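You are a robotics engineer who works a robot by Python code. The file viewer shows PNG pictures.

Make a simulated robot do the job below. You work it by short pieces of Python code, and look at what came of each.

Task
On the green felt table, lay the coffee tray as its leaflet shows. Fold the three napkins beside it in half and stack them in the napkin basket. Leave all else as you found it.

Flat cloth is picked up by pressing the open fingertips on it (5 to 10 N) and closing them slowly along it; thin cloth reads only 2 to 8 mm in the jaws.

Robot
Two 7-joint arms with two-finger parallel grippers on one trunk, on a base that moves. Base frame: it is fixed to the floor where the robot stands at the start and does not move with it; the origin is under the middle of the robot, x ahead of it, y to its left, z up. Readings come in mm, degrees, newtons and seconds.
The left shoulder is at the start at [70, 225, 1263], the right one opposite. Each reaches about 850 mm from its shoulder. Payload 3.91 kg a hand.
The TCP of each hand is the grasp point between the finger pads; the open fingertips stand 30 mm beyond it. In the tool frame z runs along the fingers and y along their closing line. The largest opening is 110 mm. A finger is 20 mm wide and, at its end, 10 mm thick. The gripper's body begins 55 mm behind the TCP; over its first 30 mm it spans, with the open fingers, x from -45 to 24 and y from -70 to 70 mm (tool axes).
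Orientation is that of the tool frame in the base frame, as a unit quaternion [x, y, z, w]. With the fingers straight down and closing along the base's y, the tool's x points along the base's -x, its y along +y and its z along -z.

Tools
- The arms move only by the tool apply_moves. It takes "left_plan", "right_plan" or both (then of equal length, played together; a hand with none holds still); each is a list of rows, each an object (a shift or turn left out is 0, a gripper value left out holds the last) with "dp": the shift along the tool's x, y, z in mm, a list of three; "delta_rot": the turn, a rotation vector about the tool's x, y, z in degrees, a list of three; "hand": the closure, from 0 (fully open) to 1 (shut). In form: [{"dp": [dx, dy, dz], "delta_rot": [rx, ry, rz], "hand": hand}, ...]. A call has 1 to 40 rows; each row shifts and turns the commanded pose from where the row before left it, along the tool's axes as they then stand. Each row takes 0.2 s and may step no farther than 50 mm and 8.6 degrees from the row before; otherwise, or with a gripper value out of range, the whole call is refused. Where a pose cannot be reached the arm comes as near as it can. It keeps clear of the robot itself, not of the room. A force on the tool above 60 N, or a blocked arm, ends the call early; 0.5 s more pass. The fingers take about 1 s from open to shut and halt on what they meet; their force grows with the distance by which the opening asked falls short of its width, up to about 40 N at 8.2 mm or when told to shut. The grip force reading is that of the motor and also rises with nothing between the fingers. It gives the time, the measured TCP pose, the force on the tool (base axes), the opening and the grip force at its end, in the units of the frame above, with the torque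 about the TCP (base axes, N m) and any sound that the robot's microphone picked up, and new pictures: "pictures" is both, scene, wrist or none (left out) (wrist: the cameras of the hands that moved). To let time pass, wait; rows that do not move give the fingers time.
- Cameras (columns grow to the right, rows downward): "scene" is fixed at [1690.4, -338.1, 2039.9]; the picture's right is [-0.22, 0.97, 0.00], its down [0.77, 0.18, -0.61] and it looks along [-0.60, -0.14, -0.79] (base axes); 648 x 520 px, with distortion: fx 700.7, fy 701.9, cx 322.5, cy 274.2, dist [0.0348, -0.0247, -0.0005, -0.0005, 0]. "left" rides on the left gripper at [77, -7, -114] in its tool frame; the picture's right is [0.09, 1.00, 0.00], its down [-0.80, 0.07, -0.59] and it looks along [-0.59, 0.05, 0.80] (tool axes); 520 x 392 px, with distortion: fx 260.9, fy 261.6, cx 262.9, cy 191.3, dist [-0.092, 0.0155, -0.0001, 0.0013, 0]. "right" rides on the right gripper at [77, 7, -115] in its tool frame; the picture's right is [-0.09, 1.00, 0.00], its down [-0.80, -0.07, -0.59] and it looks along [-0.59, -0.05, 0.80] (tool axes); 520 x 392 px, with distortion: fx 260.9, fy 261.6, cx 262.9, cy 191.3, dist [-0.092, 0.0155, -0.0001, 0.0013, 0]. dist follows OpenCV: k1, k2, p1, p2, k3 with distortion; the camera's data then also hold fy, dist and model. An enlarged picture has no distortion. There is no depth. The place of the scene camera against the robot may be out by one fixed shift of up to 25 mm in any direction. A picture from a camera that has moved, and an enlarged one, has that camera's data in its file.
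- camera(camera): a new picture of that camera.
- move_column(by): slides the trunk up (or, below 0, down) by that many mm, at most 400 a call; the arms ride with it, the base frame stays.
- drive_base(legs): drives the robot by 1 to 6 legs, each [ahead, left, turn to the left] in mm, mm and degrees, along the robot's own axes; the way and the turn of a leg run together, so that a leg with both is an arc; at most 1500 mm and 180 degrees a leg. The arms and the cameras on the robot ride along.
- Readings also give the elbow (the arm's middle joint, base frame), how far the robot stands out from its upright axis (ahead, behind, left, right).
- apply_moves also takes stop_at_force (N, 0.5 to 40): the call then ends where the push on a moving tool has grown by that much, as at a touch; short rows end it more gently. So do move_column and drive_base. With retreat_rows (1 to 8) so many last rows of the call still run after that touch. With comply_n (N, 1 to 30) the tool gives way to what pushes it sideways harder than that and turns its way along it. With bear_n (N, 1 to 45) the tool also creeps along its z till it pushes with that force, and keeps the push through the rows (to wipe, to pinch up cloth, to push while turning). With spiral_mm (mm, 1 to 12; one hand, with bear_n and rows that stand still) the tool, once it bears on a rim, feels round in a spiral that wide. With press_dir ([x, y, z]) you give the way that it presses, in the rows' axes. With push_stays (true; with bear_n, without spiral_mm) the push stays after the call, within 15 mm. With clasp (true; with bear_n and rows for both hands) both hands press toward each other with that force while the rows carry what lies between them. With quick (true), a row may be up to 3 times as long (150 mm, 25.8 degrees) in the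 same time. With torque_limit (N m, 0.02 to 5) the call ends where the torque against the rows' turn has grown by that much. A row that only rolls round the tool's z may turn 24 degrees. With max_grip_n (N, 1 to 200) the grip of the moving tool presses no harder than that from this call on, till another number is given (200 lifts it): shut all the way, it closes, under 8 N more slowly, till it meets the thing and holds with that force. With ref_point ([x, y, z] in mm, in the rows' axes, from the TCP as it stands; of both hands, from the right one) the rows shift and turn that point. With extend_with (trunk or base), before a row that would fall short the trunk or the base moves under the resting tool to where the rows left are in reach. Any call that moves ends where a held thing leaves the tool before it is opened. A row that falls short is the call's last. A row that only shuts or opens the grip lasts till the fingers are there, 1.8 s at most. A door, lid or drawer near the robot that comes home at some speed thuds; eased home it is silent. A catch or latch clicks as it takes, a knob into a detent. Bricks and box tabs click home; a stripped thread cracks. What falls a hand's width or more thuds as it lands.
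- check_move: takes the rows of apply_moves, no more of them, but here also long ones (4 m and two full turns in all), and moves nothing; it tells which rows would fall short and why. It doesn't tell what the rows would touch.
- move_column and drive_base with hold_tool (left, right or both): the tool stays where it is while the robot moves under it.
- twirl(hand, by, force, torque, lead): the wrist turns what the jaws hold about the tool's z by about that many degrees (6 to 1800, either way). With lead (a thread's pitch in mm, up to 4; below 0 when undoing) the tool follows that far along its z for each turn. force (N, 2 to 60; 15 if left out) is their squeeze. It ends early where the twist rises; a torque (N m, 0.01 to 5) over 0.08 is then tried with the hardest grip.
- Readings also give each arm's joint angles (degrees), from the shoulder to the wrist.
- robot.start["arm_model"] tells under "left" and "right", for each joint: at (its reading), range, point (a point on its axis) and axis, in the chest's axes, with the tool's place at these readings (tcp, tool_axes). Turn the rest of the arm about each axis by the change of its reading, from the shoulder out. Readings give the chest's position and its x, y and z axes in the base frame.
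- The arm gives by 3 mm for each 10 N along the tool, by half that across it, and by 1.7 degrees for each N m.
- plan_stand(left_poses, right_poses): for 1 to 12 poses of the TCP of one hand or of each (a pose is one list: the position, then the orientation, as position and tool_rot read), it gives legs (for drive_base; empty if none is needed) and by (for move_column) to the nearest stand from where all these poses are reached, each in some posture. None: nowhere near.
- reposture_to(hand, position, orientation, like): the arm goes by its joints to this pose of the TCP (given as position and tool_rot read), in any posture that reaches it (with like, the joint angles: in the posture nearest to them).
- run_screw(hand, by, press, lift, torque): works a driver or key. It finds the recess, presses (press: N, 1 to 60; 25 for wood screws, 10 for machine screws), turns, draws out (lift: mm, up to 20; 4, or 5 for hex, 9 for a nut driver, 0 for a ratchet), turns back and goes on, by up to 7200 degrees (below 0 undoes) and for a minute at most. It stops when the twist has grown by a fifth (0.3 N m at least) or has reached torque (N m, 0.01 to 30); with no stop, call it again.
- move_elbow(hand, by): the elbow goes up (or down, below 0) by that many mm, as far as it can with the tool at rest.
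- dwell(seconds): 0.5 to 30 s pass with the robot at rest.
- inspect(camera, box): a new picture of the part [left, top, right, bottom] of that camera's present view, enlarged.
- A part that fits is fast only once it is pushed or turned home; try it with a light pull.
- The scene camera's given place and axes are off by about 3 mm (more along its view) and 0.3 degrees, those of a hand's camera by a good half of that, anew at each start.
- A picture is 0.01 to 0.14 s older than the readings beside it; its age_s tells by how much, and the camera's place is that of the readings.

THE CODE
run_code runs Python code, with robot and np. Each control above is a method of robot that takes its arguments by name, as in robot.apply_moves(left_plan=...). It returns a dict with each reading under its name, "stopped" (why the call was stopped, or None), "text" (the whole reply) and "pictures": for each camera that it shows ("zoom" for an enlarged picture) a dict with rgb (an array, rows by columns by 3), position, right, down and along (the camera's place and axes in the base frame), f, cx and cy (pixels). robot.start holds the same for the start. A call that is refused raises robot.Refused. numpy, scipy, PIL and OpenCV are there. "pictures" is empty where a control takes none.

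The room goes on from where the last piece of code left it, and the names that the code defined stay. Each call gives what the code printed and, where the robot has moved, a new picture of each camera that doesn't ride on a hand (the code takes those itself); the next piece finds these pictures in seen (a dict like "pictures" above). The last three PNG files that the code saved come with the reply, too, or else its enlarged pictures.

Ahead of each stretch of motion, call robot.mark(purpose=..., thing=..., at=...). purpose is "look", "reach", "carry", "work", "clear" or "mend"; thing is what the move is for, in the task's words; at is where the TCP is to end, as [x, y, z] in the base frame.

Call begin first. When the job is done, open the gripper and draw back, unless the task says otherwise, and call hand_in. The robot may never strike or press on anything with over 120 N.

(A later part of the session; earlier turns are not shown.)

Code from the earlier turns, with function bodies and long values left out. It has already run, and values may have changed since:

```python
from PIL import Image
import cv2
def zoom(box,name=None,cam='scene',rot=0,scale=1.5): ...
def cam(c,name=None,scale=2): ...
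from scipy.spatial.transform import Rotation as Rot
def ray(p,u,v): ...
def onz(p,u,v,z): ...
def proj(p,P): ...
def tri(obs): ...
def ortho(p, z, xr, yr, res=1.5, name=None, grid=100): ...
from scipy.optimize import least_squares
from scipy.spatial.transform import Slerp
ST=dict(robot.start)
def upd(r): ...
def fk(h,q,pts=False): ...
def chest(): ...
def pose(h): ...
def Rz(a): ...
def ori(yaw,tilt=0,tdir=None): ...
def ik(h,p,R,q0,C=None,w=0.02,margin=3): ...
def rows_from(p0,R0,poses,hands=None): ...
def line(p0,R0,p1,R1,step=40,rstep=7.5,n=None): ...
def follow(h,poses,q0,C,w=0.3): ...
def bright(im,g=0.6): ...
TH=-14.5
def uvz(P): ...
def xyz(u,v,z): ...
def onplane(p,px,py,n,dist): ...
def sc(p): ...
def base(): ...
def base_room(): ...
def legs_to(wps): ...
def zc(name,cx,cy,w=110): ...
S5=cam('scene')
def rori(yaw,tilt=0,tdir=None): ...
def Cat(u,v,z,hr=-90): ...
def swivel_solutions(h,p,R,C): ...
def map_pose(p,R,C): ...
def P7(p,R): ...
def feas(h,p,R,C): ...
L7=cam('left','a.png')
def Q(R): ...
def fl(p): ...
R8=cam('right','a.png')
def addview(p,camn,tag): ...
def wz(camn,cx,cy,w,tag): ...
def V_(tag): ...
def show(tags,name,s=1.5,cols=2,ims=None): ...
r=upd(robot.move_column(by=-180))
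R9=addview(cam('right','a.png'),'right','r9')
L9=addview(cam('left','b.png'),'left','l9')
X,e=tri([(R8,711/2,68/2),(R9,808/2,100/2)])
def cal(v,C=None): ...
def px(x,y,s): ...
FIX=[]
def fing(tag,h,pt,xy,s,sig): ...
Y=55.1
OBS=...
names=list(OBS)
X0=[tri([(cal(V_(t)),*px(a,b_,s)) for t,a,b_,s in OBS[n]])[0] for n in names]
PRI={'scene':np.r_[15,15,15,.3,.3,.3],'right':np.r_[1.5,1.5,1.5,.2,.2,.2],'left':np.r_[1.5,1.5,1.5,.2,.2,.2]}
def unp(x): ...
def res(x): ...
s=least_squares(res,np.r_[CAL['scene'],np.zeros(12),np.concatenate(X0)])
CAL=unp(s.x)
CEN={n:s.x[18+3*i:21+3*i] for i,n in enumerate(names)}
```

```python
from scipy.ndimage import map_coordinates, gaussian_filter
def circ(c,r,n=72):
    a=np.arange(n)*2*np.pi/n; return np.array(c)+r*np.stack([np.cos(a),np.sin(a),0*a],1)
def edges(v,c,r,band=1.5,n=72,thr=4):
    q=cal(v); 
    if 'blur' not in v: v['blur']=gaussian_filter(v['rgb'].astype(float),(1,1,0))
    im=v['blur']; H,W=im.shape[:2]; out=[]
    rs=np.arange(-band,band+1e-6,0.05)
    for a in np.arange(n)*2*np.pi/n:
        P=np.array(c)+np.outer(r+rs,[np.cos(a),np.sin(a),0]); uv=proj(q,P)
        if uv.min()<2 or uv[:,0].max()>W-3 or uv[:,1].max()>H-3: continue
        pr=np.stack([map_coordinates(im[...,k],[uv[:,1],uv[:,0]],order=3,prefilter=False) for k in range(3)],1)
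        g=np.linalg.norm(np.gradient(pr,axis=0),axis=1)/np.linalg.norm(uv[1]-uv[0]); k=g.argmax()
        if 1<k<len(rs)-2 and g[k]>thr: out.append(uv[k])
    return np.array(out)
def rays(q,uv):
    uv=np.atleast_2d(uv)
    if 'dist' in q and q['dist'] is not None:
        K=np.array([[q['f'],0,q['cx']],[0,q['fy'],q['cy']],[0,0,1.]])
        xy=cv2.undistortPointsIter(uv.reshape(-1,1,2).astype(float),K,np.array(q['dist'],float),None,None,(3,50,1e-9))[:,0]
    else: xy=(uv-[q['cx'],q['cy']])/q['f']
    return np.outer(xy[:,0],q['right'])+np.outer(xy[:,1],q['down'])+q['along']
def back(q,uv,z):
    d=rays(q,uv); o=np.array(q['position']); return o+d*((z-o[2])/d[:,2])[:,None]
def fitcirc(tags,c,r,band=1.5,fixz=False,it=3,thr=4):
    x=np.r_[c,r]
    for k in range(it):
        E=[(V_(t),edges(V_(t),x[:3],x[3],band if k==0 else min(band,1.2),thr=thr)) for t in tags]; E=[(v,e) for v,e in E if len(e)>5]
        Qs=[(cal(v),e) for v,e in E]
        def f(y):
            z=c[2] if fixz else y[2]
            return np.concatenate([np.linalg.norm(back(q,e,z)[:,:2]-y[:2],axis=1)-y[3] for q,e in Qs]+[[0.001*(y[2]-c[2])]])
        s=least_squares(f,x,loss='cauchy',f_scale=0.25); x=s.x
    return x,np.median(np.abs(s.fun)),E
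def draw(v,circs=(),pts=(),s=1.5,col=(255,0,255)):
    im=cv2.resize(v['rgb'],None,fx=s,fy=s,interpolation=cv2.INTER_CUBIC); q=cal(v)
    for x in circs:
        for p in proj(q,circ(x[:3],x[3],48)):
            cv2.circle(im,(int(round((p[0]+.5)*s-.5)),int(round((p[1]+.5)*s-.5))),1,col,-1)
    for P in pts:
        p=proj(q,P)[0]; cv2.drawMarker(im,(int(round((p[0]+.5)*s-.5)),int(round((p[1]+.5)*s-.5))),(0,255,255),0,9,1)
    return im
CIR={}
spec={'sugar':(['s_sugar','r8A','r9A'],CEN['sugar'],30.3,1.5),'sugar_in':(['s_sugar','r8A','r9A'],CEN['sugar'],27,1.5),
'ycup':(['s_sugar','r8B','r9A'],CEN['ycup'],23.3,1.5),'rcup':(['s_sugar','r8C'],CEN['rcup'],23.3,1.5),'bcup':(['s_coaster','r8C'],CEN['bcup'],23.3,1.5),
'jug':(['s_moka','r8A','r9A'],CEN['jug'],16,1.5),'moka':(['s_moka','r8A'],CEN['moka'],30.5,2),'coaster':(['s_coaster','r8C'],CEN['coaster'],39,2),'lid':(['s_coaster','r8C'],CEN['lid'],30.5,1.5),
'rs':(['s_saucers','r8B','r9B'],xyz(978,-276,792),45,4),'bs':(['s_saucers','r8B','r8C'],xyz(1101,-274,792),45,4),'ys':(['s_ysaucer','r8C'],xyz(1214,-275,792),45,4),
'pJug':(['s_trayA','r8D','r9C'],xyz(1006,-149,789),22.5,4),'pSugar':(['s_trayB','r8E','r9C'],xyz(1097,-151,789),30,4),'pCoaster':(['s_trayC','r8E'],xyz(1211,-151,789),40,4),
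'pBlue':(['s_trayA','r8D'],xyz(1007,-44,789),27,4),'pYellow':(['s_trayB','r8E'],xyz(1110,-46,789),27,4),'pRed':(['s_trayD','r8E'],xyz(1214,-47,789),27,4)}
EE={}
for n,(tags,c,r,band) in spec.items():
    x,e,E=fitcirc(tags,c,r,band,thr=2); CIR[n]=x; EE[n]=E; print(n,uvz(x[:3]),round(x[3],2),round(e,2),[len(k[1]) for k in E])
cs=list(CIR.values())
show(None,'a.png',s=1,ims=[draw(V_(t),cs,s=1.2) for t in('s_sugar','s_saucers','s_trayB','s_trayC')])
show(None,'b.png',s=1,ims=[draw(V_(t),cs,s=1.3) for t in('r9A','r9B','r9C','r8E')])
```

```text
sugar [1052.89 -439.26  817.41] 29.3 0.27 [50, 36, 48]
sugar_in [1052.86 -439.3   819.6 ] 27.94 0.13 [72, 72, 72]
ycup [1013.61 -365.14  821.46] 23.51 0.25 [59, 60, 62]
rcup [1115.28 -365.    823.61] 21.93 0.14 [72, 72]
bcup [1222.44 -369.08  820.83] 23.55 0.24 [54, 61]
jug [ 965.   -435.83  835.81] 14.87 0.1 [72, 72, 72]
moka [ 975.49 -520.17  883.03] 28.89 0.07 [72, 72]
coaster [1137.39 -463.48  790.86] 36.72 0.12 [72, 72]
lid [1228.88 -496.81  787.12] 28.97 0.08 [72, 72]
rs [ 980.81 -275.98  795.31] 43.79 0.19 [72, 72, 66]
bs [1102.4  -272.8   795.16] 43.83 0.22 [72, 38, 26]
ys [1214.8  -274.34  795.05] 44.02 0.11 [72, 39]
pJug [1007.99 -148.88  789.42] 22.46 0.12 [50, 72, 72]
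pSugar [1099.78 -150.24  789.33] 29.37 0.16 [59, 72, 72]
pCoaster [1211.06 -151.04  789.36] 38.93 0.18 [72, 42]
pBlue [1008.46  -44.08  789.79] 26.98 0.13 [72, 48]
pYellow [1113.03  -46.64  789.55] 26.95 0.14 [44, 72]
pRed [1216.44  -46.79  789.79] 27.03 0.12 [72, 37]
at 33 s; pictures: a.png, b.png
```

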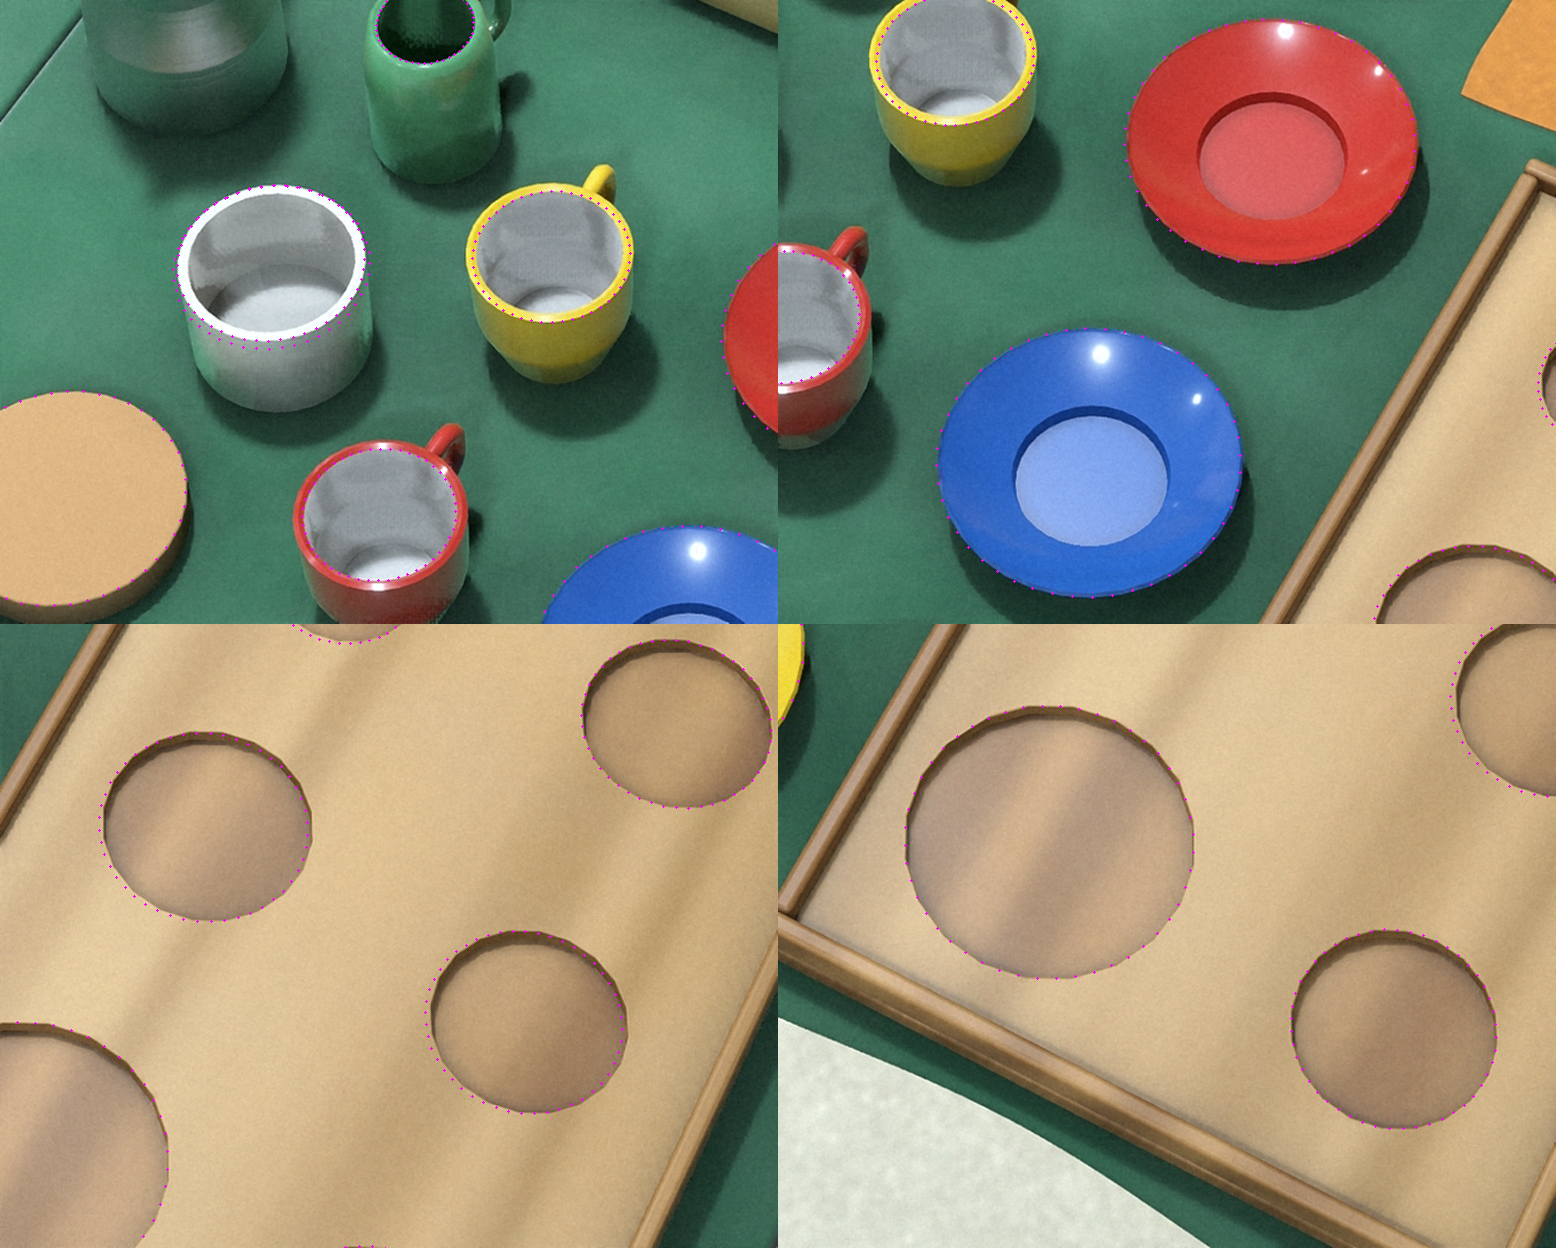

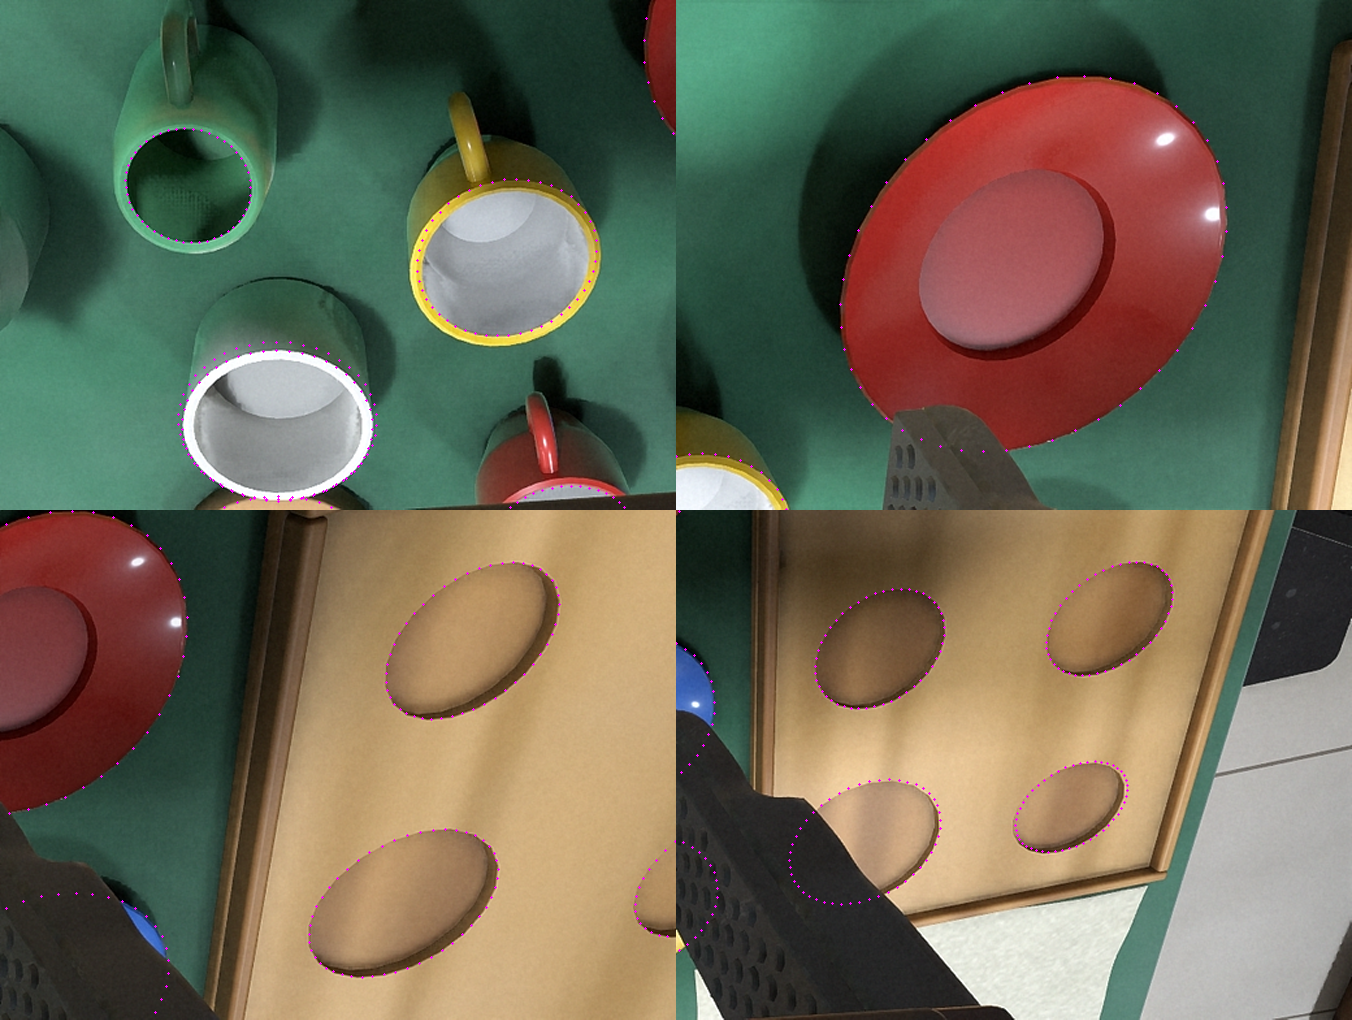

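```python
def pervw(n,tags,c,r,band=1.2):
    E=[]
    for t in tags:
        x,e,E1=fitcirc([t],c,r,band,fixz=True,thr=2,it=4); E+=E1
    return E
base_r={'sugar':28,'ycup':22,'rcup':22,'bcup':22}
zz={'sugar':819.3,'ycup':823.5,'rcup':823.5,'bcup':823.5}
EE={}
for n,(tags,c,r,band) in spec.items():
    if n=='sugar_in': continue
    c=CIR[n][:3].copy(); c[2]=zz.get(n,c[2]); r=base_r.get(n,CIR[n][3])
    if n in('bs','ys','pCoaster'): tags=tags[:1]
    EE[n]=pervw(n,tags,c,r,band=2 if n[0]=='p' else 1.2); CIR[n]=np.r_[c,r]
CIR.pop('sugar_in',None)
cn=list(EE)
def res2(x):
    C=unp(x); out=[C[k]/PRI[k] for k in C]; Qc={}
    for v,P,xy,sg in FIX: out.append((proj(cal(v,C),P)[0]-xy)/sg)
    Y_={n:x[18+4*i:22+4*i] for i,n in enumerate(cn)}
    for n in cn:
        y=Y_[n]
        for v,e in EE[n]:
            if v['tag'] not in Qc: Qc[v['tag']]=cal(v,C)
            d=np.linalg.norm(back(Qc[v['tag']],e,y[2])[:,:2]-y[:2],axis=1)-y[3]
            out.append(np.tanh(d/0.6)*0.6/0.3/np.sqrt(len(e))*1.5)
    for grp in (['rs','bs','ys'],['ycup','rcup','bcup'],['pJug','pSugar','pCoaster','pBlue','pYellow','pRed']):
        zs_=np.array([Y_[n][2] for n in grp]); out.append((zs_-zs_.mean())/0.1)
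    return np.concatenate(out)
s=least_squares(res2,np.r_[CAL['scene'],CAL['right'],CAL['left'],np.concatenate([CIR[n] for n in cn])],max_nfev=30); CAL=unp(s.x); print(CAL)
for i,n in enumerate(cn):
    CIR[n]=s.x[18+4*i:22+4*i]; y=CIR[n]
    per=[]
    for v,e in EE[n]:
        P=back(cal(v),e,y[2])[:,:2]; f=least_squares(lambda w:np.linalg.norm(P-w[:2],axis=1)-w[2],y[[0,1,3]],loss='cauchy',f_scale=.25).x
        per.append((v['tag'],np.round(uvz(np.r_[f[:2]-y[:2],0])[:2],1).tolist(),round(f[2],1)))
    print(n,uvz(y[:3]),round(y[3],2),per)
```

```text
{'scene': array([-11.19, -10.81,  14.13,   0.04,  -0.06,  -0.22]), 'right': array([ 2.4 ,  0.07, -3.65, -0.1 ,  0.03, -0.13]), 'left': array([-0.49, -0.55,  1.95,  0.11,  0.  , -0.11])}
sugar [1053.1  -439.3   819.53] 27.98 [('s_sugar', [-0.0, -0.1], np.float64(28.0)), ('r8A', [0.1, -0.1], np.float64(28.0)), ('r9A', [-0.1, 0.2], np.float64(27.9))]
ycup [1014.14 -365.78  823.53] 21.91 [('s_sugar', [-0.0, 0.0], np.float64(21.9)), ('r8B', [0.1, -0.1], np.float64(22.0)), ('r9A', [-0.1, 0.0], np.float64(21.9))]
rcup [1115.57 -364.87  823.54] 21.98 [('s_sugar', [-0.0, -0.0], np.float64(22.0)), ('r8C', [0.0, 0.0], np.float64(22.0))]
bcup [1222.32 -369.22  823.53] 21.97 [('s_coaster', [0.0, -0.1], np.float64(22.0)), ('r8C', [-0.1, 0.1], np.float64(22.0))]
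jug [ 965.08 -435.88  835.49] 14.91 [('s_moka', [0.0, -0.1], np.float64(14.9)), ('r8A', [-0.1, -0.1], np.float64(14.9)), ('r9A', [0.1, 0.1], np.float64(14.9))]
moka [ 975.52 -520.27  882.78] 28.93 [('s_moka', [-0.0, 0.1], np.float64(28.9)), ('r8A', [0.0, -0.1], np.float64(28.9))]
coaster [1137.62 -463.39  790.92] 36.76 [('s_coaster', [0.0, -0.0], np.float64(36.7)), ('r8C', [-0.0, 0.0], np.float64(36.8))]
lid [1229.13 -496.74  787.33] 28.99 [('s_coaster', [0.0, -0.1], np.float64(29.0)), ('r8C', [-0.0, 0.1], np.float64(29.0))]
rs [ 980.88 -275.55  795.19] 43.9 [('s_saucers', [-0.0, 0.1], np.float64(43.9)), ('r8B', [-0.0, 0.0], np.float64(44.0)), ('r9B', [0.0, -0.0], np.float64(43.9))]
bs [1102.8  -272.62  795.19] 43.82 [('s_saucers', [-0.0, 0.0], np.float64(43.8))]
ys [1215.29 -274.43  795.19] 43.95 [('s_ysaucer', [-0.0, 0.0], np.float64(43.9))]
pJug [1007.83 -148.24  789.76] 22.53 [('s_trayA', [-0.1, 0.0], np.float64(22.6)), ('r8D', [0.0, 0.1], np.float64(22.5)), ('r9C', [0.0, -0.1], np.float64(22.5))]
pSugar [1099.78 -149.61  789.76] 29.46 [('s_trayB', [-0.1, 0.0], np.float64(29.5)), ('r8E', [0.0, 0.1], np.float64(29.5)), ('r9C', [-0.0, -0.1], np.float64(29.4))]
pCoaster [1211.8  -151.13  789.76] 39.01 [('s_trayC', [-0.0, -0.0], np.float64(39.0))]
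pBlue [1009.22  -44.08  789.76] 26.97 [('s_trayA', [-0.0, -0.0], np.float64(27.0)), ('r8D', [0.0, 0.0], np.float64(27.0))]
pYellow [1113.15  -45.64  789.75] 27.02 [('s_trayB', [0.0, 0.0], np.float64(27.0)), ('r8E', [-0.0, -0.0], np.float64(27.0))]
pRed [1217.21  -47.11  789.76] 27.03 [('s_trayD', [-0.1, 0.1], np.float64(27.0)), ('r8E', [0.0, -0.1], np.float64(27.0))]
at 33 s; pictures: none, as the robot has not moved
```

```python
def axis_z(tag,xy,s,c,r):
    """height at which the pixel's ray is r from the vertical axis c (both roots)"""
    o,d=ray(cal(V_(tag)),*px(*xy,s)); a=d[:2]@d[:2]; w=o[:2]-c[:2]; b_=w@d[:2]; disc=b_*b_-a*(w@w-r*r)
    return [round(float(o[2]+d[2]*(-b_+sg*np.sqrt(disc))/a),1) for sg in(-1,1)] if disc>0 else None
def axis_r(tag,xy,s,c):
    """closest approach of ray to the axis: radius and height"""
    o,d=ray(cal(V_(tag)),*px(*xy,s)); t=-((o[:2]-c[:2])@d[:2])/(d[:2]@d[:2]); P=o+t*d
    return round(float(np.linalg.norm(P[:2]-c[:2])),1),round(float(P[2]),1)
print('sugar bottom',axis_z('s_sugar',(470,686),2,CIR['sugar'],28))
print('coaster bottom',axis_z('s_coaster',(830,597),2,CIR['coaster'],36.9))
print('jug sil',[axis_r('s_moka',p,2,CIR['jug']) for p in[(776,585),(772,620),(776,690),(781,745),(986,600),(994,660),(1000,720)]])
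print('moka sil',[axis_r('s_moka',p,2,CIR['moka']) for p in[(268,315),(290,390),(315,470),(300,530),(310,610),(322,665),(586,300),(586,400),(590,440),(628,480),(643,590)]])
print('cup sil',[axis_r('s_sugar',p,2,CIR['ycup']) for p in[(778,425),(786,480),(792,520),(815,570),(850,610),(1056,425),(1054,490),(1040,545)]])
print('moka knob top',axis_r('s_moka',(410,197),2,CIR['moka']),'lid knob top',axis_r('s_coaster',(369,678),2,CIR['lid']),'knob side',axis_r('s_coaster',(323,685),2,CIR['lid']),axis_r('s_coaster',(424,712),2,CIR['lid']),'knob base',axis_z('s_coaster',(378,750),2,CIR['lid'],8))
print('lid under edge',axis_z('s_coaster',(380,883),2,CIR['lid'],29))
print('pocket floor',axis_z('s_trayC',((1055-778)/1.2,(715-624)/1.2),1,CIR['pCoaster'],39),axis_z('s_trayC',((1055-778)/1.2,(706-624)/1.2),1,CIR['pCoaster'],39))
x,e,_=fitcirc(['s_saucers','r9B','r8B'],np.r_[CIR['rs'][:2],787],22.5,2); print('well',uvz(x[:3]),x[3],e)
HD={}
for n,t,xy,s_,z,t2,xy2 in [('jug','s_moka',(972,503),2,826,'r8A',(465,85)),('moka','s_moka',(528,140),2,874,'r8A',(155,215)),('ycup','s_sugar',(1000,290),2,816,'r8B',(188,255)),('rcup','s_sugar',(742,725),2,816,'r8C',(388,75)),('bcup','s_coaster',(1175,785),2,816,'r8C',(449,305))]:
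    # vertical plane through the axis that holds the handle
    o=[]
    for z_ in (z-6,z,z+6):
        a1=uvz(onz(cal(V_(t)),*px(*xy,s_),z_)-CIR[n][:3]); a2=uvz(onz(cal(V_(t2)),*px(*xy2,1.3),z_)-CIR[n][:3])
        o.append((round(np.degrees(np.arctan2(-a1[1],-a1[0])),1),round(np.degrees(np.arctan2(-a2[1],-a2[0])),1),round(np.hypot(*a1[:2]))))
    print(n,o)
print('spout',uvz(tri([(cal(V_('s_moka')),*px(333,437,2)),(cal(V_('r8A')),*px(274,442,1.3))])[0]-np.r_[CIR['moka'][:2],0]))
print('tray dir',np.degrees(np.arctan2(*(uvz(CIR['pRed'][:3]-CIR['pBlue'][:3])[[1,0]]))))
```

```text
sugar bottom [780.4, 693.6]
coaster bottom [779.6, 659.2]
jug sil [(18.1, 834.4), (19.6, 823.9), (20.4, 802.0), (20.8, 784.4), (19.9, 823.1), (20.4, 804.2), (20.6, 784.9)]
moka sil [(28.6, 882.3), (27.3, 859.7), (25.5, 834.9), (30.3, 818.1), (31.4, 793.2), (31.1, 775.4), (28.3, 871.6), (25.7, 842.3), (25.3, 830.2), (31.3, 816.7), (31.2, 781.9)]
cup sil [(24.5, 826.4), (24.1, 808.5), (23.7, 795.3), (20.4, 777.9), (14.7, 763.1), (25.0, 819.4), (24.1, 798.3), (21.0, 780.2)]
moka knob top (0.0, 907.7) lid knob top (0.1, 803.3) knob side (7.5, 806.3) (7.0, 786.6) knob base [792.6, 766.7]
lid under edge [784.2, 688.3]
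pocket floor [951.1, 783.8] [956.0, 789.5]
well [ 980.83 -275.48  786.48] 22.95281817009785 0.06288900894586291
jug [(np.float64(-3.6), np.float64(-11.2), 31), (np.float64(-9.2), np.float64(-12.1), 28), (np.float64(-16.4), np.float64(-12.9), 25)]
moka [(np.float64(10.3), np.float64(10.5), 48), (np.float64(7.3), np.float64(6.9), 44), (np.float64(3.5), np.float64(3.5), 39)]
ycup [(np.float64(7.3), np.float64(3.6), 40), (np.float64(4.6), np.float64(3.7), 36), (np.float64(1.2), np.float64(3.7), 33)]
rcup [(np.float64(2.3), np.float64(-2.4), 39), (np.float64(-0.9), np.float64(-2.0), 36), (np.float64(-4.8), np.float64(-1.6), 33)]
bcup [(np.float64(-12.5), np.float64(-19.1), 37), (np.float64(-16.9), np.float64(-16.7), 35), (np.float64(-21.7), np.float64(-14.7), 33)]
spout [ 36.97   3.68 882.33]
tray dir -0.8325422460300521
at 33 s; pictures: none, as the robot has not moved
```

```python
def hv(mm): return float(np.clip(1-mm/110.,0,1))
def path(start,wps,vmax=42,acc=16,blend=40,v0=10,v1=6,rmax=7.5):
    """start (p,R); wps list of (p,R); rounded corners, eased ends -> list of (p,R), and the waypoint parameter of each"""
    P=[np.array(start[0],float)]+[np.array(w[0],float) for w in wps]; Rs=[start[1]]+[w[1] for w in wps]
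    n=len(P); L=[max(np.linalg.norm(P[i+1]-P[i]),1e-6) for i in range(n-1)]
    lin=lambda t:(lambda i:P[i]+(P[i+1]-P[i])*(t-i))(min(int(t),n-2))
    ts=np.linspace(0,n-1,200*(n-1)+1); pts=np.array([lin(t) for t in ts])
    for i in range(1,n-1):
        bl=blend[i-1] if hasattr(blend,'__len__') else blend
        a=min(bl/L[i-1],0.5); b=min(bl/L[i],0.5)
        if bl<=0: continue
        A=lin(i-a);B=lin(i+b); m=(ts>=i-a)&(ts<=i+b); s=np.interp(ts[m],[i-a,i,i+b],[0,.5,1])[:,None]
        pts[m]=(1-s)**2*A+2*s*(1-s)*P[i]+s*s*B
    sl=Slerp(np.arange(n),Rot.from_matrix(np.array(Rs))); rr=sl(ts)
    dl=np.linalg.norm(np.diff(pts,axis=0),axis=1); da=np.degrees((rr[1:]*rr[:-1].inv()).magnitude())
    ds=np.maximum(np.maximum(dl,da*vmax/rmax),1e-9); S=np.r_[0,np.cumsum(ds)]
    v=np.minimum(vmax,np.minimum(np.sqrt(v0**2+2*acc*S),np.sqrt(v1**2+2*acc*(S[-1]-S))))
    T=np.r_[0,np.cumsum(ds/((v[1:]+v[:-1])/2))]; N=max(1,int(np.ceil(T[-1])))
    tt=np.interp(np.arange(1,N+1)*T[-1]/N,T,ts)
    return [(np.array([np.interp(t,ts,pts[:,k]) for k in range(3)]),sl(min(t,n-1)).as_matrix()) for t in tt],tt
def W(u,v,z): return xyz(u,v,z)
def at(n,z): return np.r_[CIR[n][:2],z]
def mkrows(h,wps,opening=None,open_from=0,start=None,**kw):
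    st=start or pose(h); ps,tt=path(st,wps,**kw); hands=[None]*len(ps)
    if opening is not None:
        k=min(int(np.searchsorted(tt,open_from)),len(ps)-1); hands[k]=hv(opening)
    return rows_from(*st,ps,hands)
def brief(r,hs=('left','right')):
    for h in hs:
        p,R=pose(h); z=R[:,2]
        print(h,'uvz',uvz(p),'yaw %.1f tilt %.1f'%(np.degrees(np.arctan2(-R[1,0],-R[0,0]))-TH,np.degrees(np.arccos(min(1,-z[2])))),'open',ST[h+'_opening'],'grip',ST[h+'_grip_force'],'F',ST[h+'_wrist_force'],'q',ST[h+'_joint angles'],'elbow',uvz(ST[h+'_elbow']).round())
    ex=[l for l in r['text'].split('\n') if not l.startswith(('left_','right_','clock','trunk','robot x','stands','chest','left joints','right joints'))]
    print('t',r.get('clock'),'stopped:',r['stopped'],ex)
def check(**plans):
    t=robot.check_move(**{h+'_plan':p for h,p in plans.items()})['text']; return t
def run(plans,chk=True,**kw):
    n=max(len(p) for p in plans.values()); plans={h:list(p)+[{}]*(n-len(p)) for h,p in plans.items()}
    plans={h:[dict(r) if r else {'dp':[0,0,0]} for r in p] for h,p in plans.items()}
    if chk:
        t=check(**plans)
        if 'every row' not in t: raise RuntimeError(t)
    r=upd(robot.apply_moves(**{h+'_plan':p for h,p in plans.items()},**kw)); brief(r,list(plans)); return r
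Rp=rori(-32.5); Rq=rori(-20.8)
w=[(at('jug',890),Rp),(at('jug',836),Rp),(at('jug',915),Rp),(at('pJug',915),Rq),(at('pJug',840),Rq),(at('pJug',915),Rq),(at('sugar',915),Rp),(at('sugar',825),Rp)]
print(check(right=rows_from(*pose('right'),w)))
w+=[(at('sugar',900),Rp),(at('pSugar',900),Rp),(at('pSugar',829),Rp),(at('pSugar',960),Rp),(at('moka',960),rori(6)),(at('moka',885),rori(6)),(at('moka',980),rori(6)),(at('pCoaster',980),rori(0)),(at('pCoaster',900),rori(0))]
print(check(right=rows_from(*pose('right'),w)))
```

```text
every row is in reach
every row is in reach
at 33 s; pictures: scene
```

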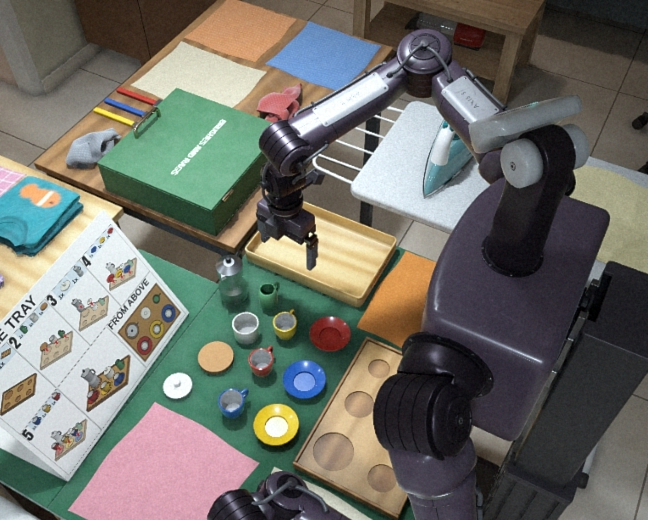

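```python
robot.mark(purpose='reach',thing='green jug',at=fl(at('jug',836)))
rows=mkrows('right',[(at('jug',900),Rp),(at('jug',836),Rp)],opening=62,blend=25,vmax=30)
r=run({'right':rows}); print(len(rows),'err',pose('right')[0]-at('jug',836))
v=addview(cam('right'),'right','r_jug'); Image.fromarray(draw(v,list(CIR.values()),s=2)).save('a.png')
v=wz('scene',265,285,110,'s_jug'); p,R=pose('right'); o=ST['right_opening']/2
Image.fromarray(draw(v,list(CIR.values()),[p+R@[a,b_,30] for a in(-10,10) for b_ in(-o,o)],s=1.5)).save('b.png')
```

```text
right uvz [ 965.57 -438.2   835.  ] yaw -32.3 tilt 0.1 open 62.3 grip 0.1 F [-0.5, -0.3, 0.7] q [87.5, 17.9, -117.2, 74.2, -62.1, 4.8, 89.6] elbow [ 772. -266. 1231.]
t 35.2 stopped: None []
7 err [-0.1  -2.37 -1.  ]
at 35 s; pictures: scene, a.png, b.png
```

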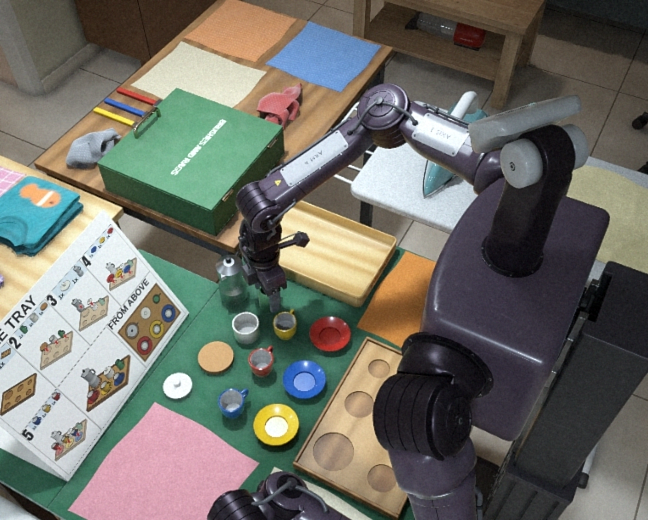

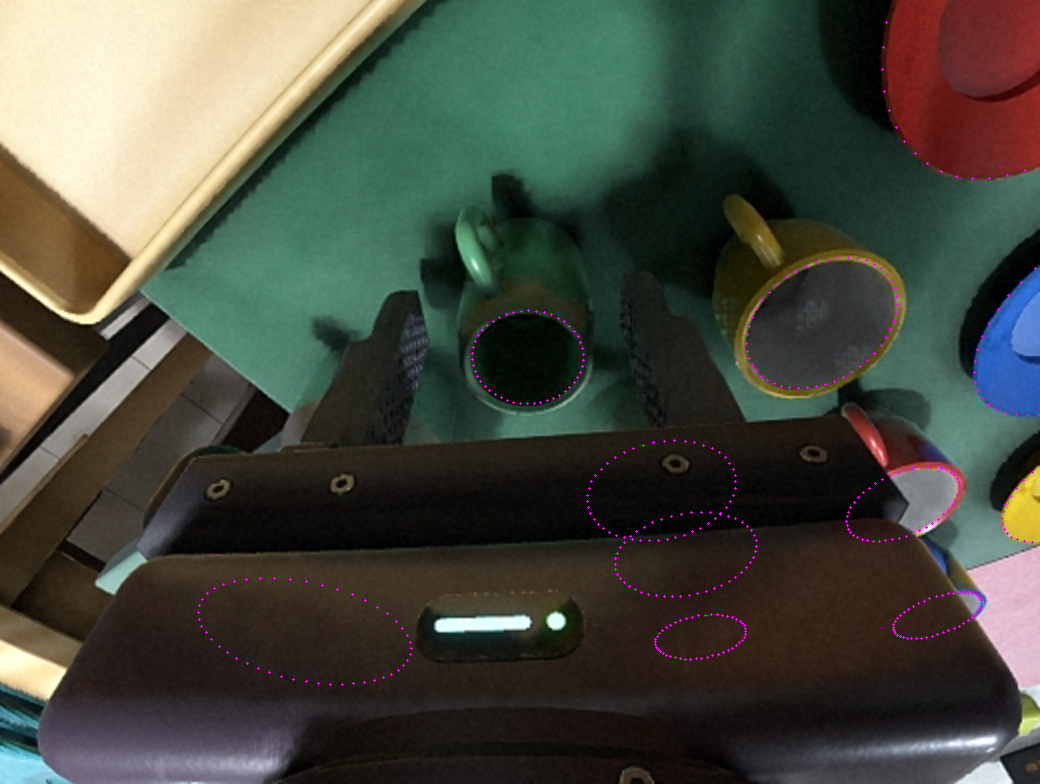

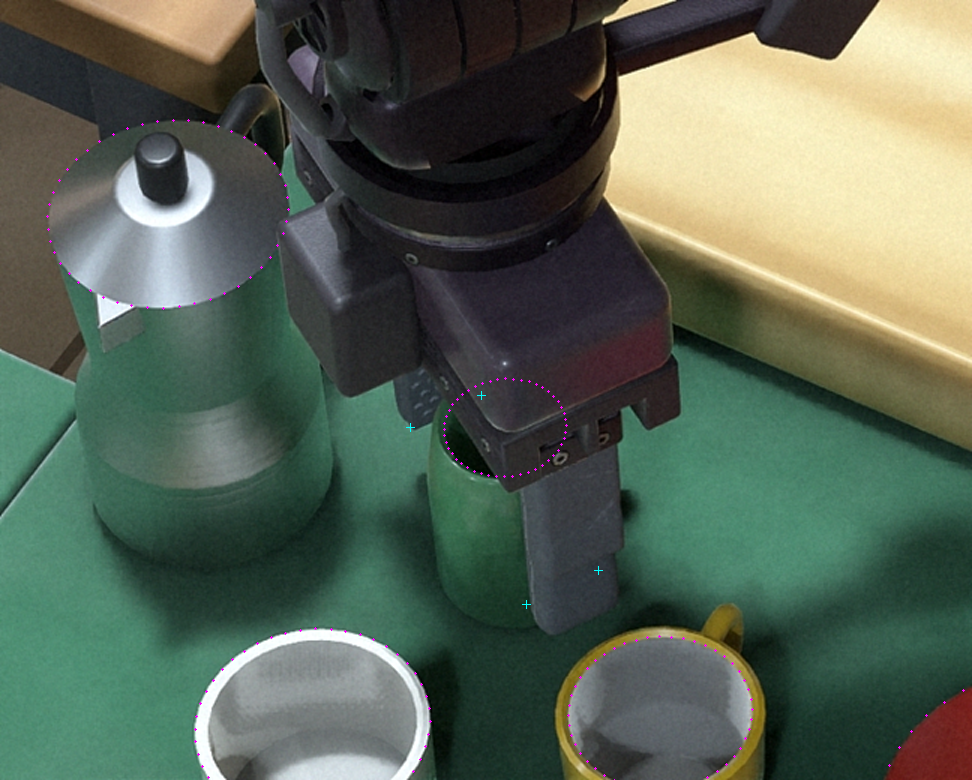

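```python
def grasp(h,p,R,force=20,n=3):
    rows=rows_from(*pose(h),[(p,R)],[1.0])+[{'hand':1.0}]
    r=run({h:rows},chk=False,max_grip_n=force); print('err',uvz(pose(h)[0]-p)); return r
r=grasp('right',at('jug',836),Rp,force=18)
v=wz('right',262,165,130,'r_jug2'); x,e,_=fitcirc(['r_jug2'],CIR['jug'][:3],14.9,2,fixz=True,thr=2); print('jug now',uvz(x[:3]),x[3],e,'rel tcp',uvz(x[:3]-pose('right')[0]))
Image.fromarray(draw(v,[x])).save('a.png')
```

```text
right uvz [ 965.81 -435.14  836.4 ] yaw -32.3 tilt 0.2 open 38.9 grip 1.8 F [-0.7, 0.2, 1.4] q [87.6, 18.3, -117.0, 75.2, -62.4, 4.3, 90.1] elbow [ 770. -266. 1232.]
t 36.8 stopped: None []
err [0.73 0.74 0.4 ]
jug now [ 966.12 -436.32  835.49] 15.021673410123492 0.02397184631512239 rel tcp [ 0.31 -1.18 -0.91]
at 37 s; pictures: scene, a.png
```

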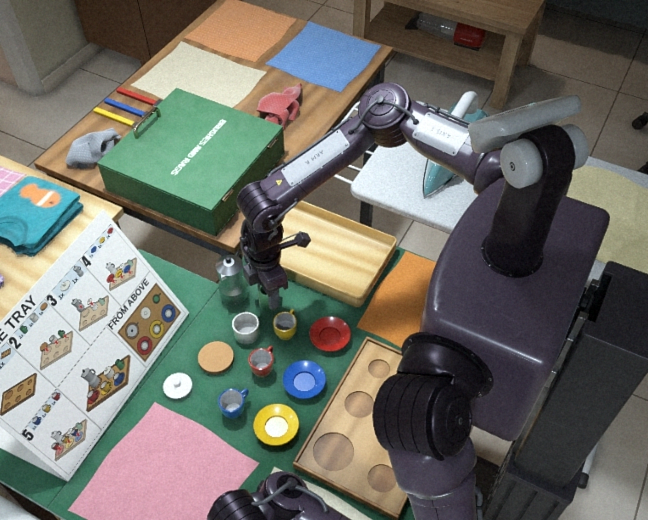

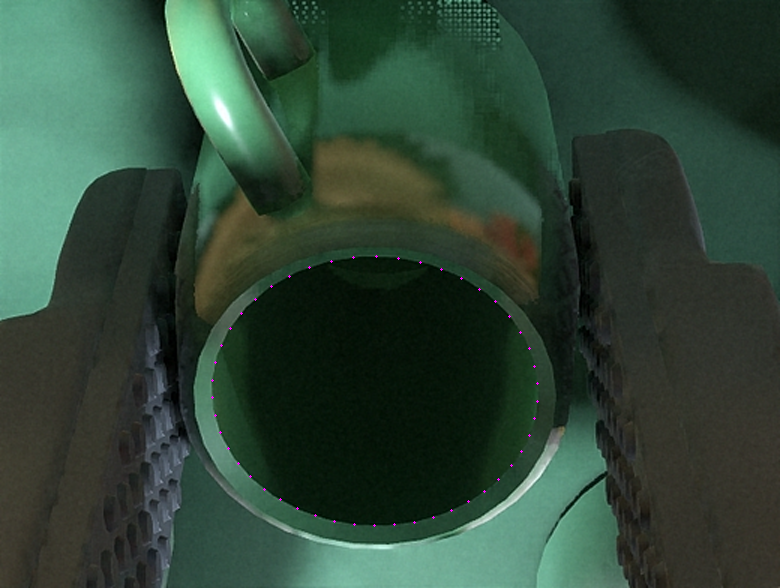

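```python
r=upd(robot.dwell(seconds=0.5)); brief(r,['right'])
```

```text
right uvz [ 965.69 -435.07  836.4 ] yaw -32.3 tilt 0.1 open 38.2 grip 15.8 F [0.4, 0.6, 1.7] q [87.6, 18.2, -117.0, 75.0, -62.4, 4.5, 90.0] elbow [ 771. -265. 1232.]
t 37.3 stopped: None []
at 37 s; pictures: scene
```

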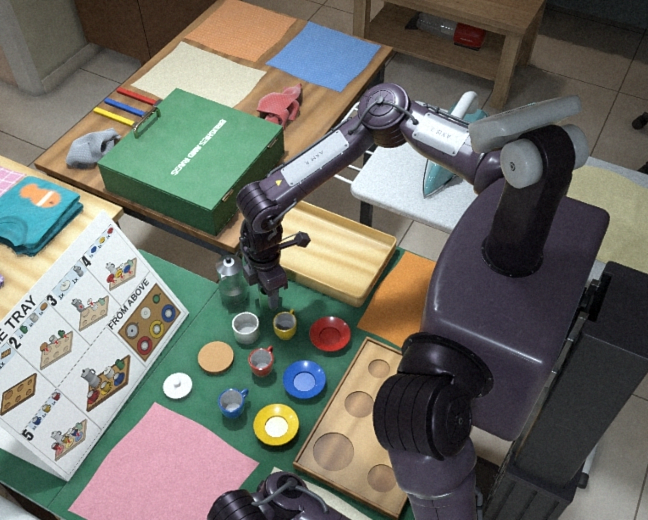

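```python
def held_offset(h,name,zrel,r,tag,w=140,band=2.5,c_rel=None):
    p,R=pose(h); c=p+[0,0,zrel] if c_rel is None else p+R@c_rel
    v0=cal(addview(cam(h),h,tag+'_full')); cx,cy=proj(v0,c)[0]
    v=wz(h,cx,cy,w,tag); x,e,E=fitcirc([tag],c,r,band,fixz=True,thr=2,it=4)
    print(name,'held at',uvz(x[:3]),'r %.2f e %.2f n %d'%(x[3],e,len(E[0][1])),'tool frame',R.T@(x[:3]-p)); return x
def locate(h,name,tag,w=150,band=2.5):
    v0=cal(V_(tag+'_full')) if h!='scene' else cal(dict(S5,cam='scene')); cx,cy=proj(v0,CIR[name][:3])[0]
    v=wz(h,cx,cy,w,tag+name); x,e,E=fitcirc([tag+name],CIR[name][:3],CIR[name][3],band,fixz=True,thr=2,it=4)
    print(name,'seen off by',uvz(x[:3]-CIR[name][:3])[:2],'r %.2f e %.2f n %d'%(x[3],e,len(E[0][1]))); return x
p,R=pose('right'); off=R.T@(np.r_[x[:2],p[2]]-p)
tgt=at('pJug',853)-Rq@off
robot.mark(purpose='carry',thing='green jug',at=fl(at('pJug',840)))
rows=mkrows('right',[(p+[0,0,75],Rp),(tgt+[0,0,58],Rq),(tgt,Rq)],blend=35)
r=run({'right':rows}); print(len(rows),'err',uvz(pose('right')[0]-tgt))
xh=held_offset('right','jug',-0.9,14.9,'h1')
xs=[locate('right',n,'h1') for n in('pBlue','rs')]
Image.fromarray(draw(V_('h1_full'),list(CIR.values())+[xh],s=2)).save('a.png')
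v=wz('scene',378,355,90,'s_h1'); Image.fromarray(draw(v,[CIR['pJug'],CIR['pSugar'],np.r_[xh[:2],xh[2]-55.5,20.5]],s=1.5)).save('b.png')
```

```text
right uvz [1007.82 -146.63  852.4 ] yaw -21.0 tilt 0.0 open 38.2 grip 15.8 F [-1.0, -0.6, 0.6] q [85.7, 18.9, -119.7, 128.6, -67.2, -22.3, 126.5] elbow [ 766. -264. 1222.]
t 40.3 stopped: None []
12 err [ 0.65  0.46 -0.6 ]
jug held at [1008.76 -147.39  851.5 ] r 15.03 e 0.01 n 70 tool frame [-1.15 -0.37  0.9 ]
pBlue seen off by [-0.46 -0.77] r 27.01 e 0.10 n 72
rs seen off by [-0.89 -0.88] r 44.04 e 0.11 n 70
at 40 s; pictures: scene, a.png, b.png
```

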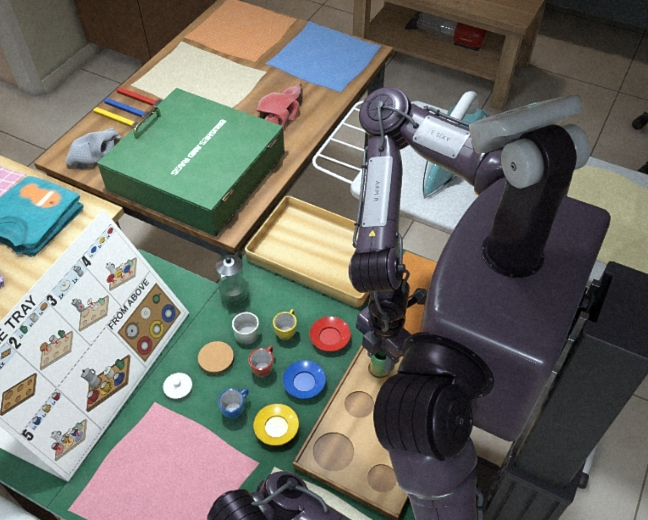

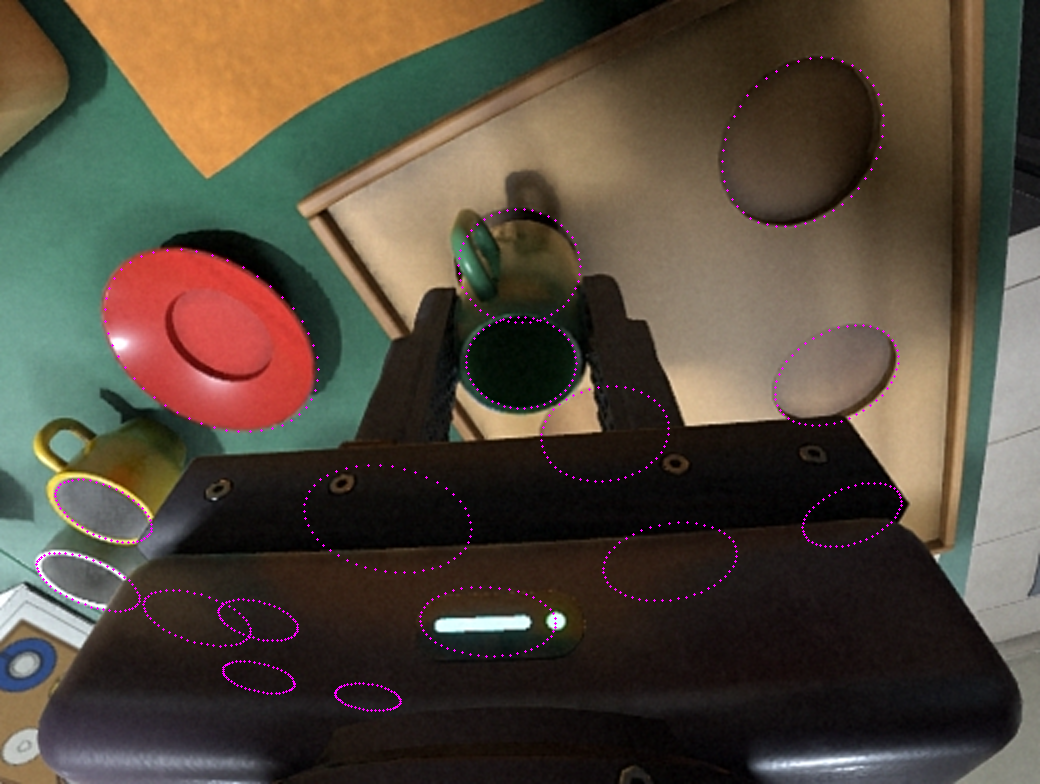

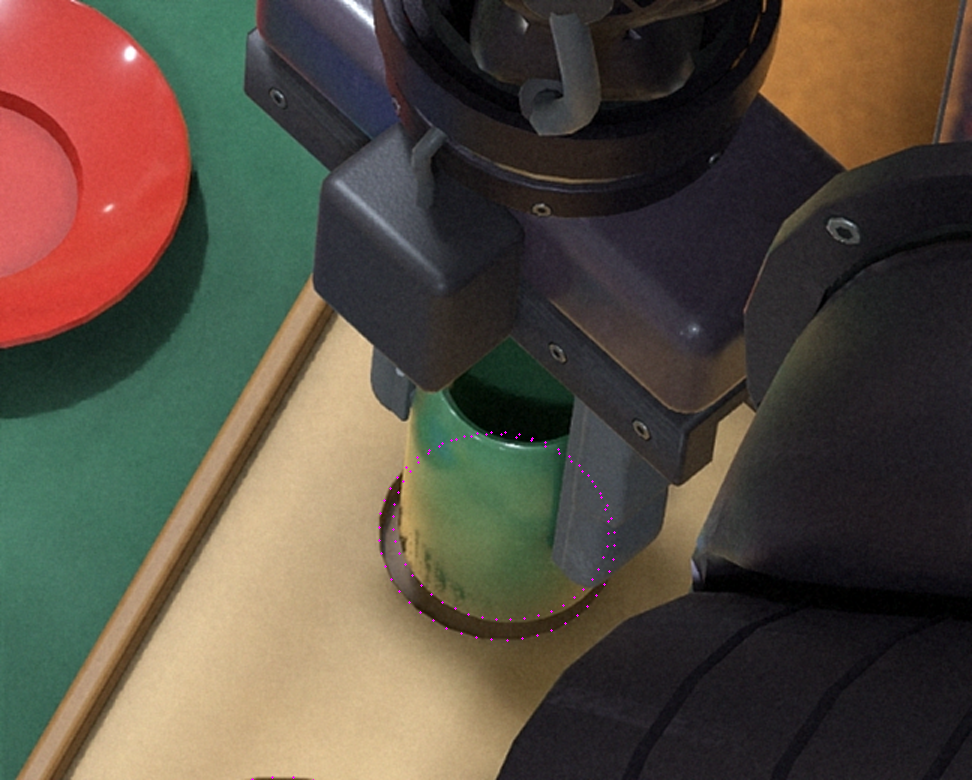

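```python
def lower(h,duv,zend,R=None,force=6,step=3.0):
    p,R0=pose(h); R=R0 if R is None else R
    p1=p+xyz(duv[0],duv[1],-2); n=int(np.ceil((p1[2]-zend)/step))
    ps=[(p1,R)]+[(np.r_[p1[:2],p1[2]+(zend-p1[2])*i/n],R) for i in range(1,n+1)]
    r=run({h:rows_from(p,R0,ps)},chk=False,stop_at_force=force); print('xy err',uvz(pose(h)[0]-p1)[:2]); return r
r=lower('right',(-1.4,-1.5),837.5)
v=wz('scene',378,355,90,'s_h1b'); p=pose('right')[0]
Image.fromarray(draw(v,[CIR['pJug']],s=1.5)).save('b.png')
```

```text
right uvz [1006.89 -148.63  844.1 ] yaw -21.0 tilt 0.1 open 38.2 grip 15.8 F [-0.5, -0.7, 0.3] q [84.8, 19.2, -120.5, 127.3, -66.2, -23.2, 124.8] elbow [ 765. -263. 1217.]
t 41.9 stopped: stopped in row 6 (right hand): the force on the tool changed by as much as was asked; the commanded pose now lies on the row's line, as far along as the tool got ["stopped in row 6 (right hand): the force on the tool changed by as much as was asked; the commanded pose now lies on the row's line, as far along as the tool got"]
xy err [ 0.47 -0.5 ]
at 42 s; pictures: scene, b.png
```

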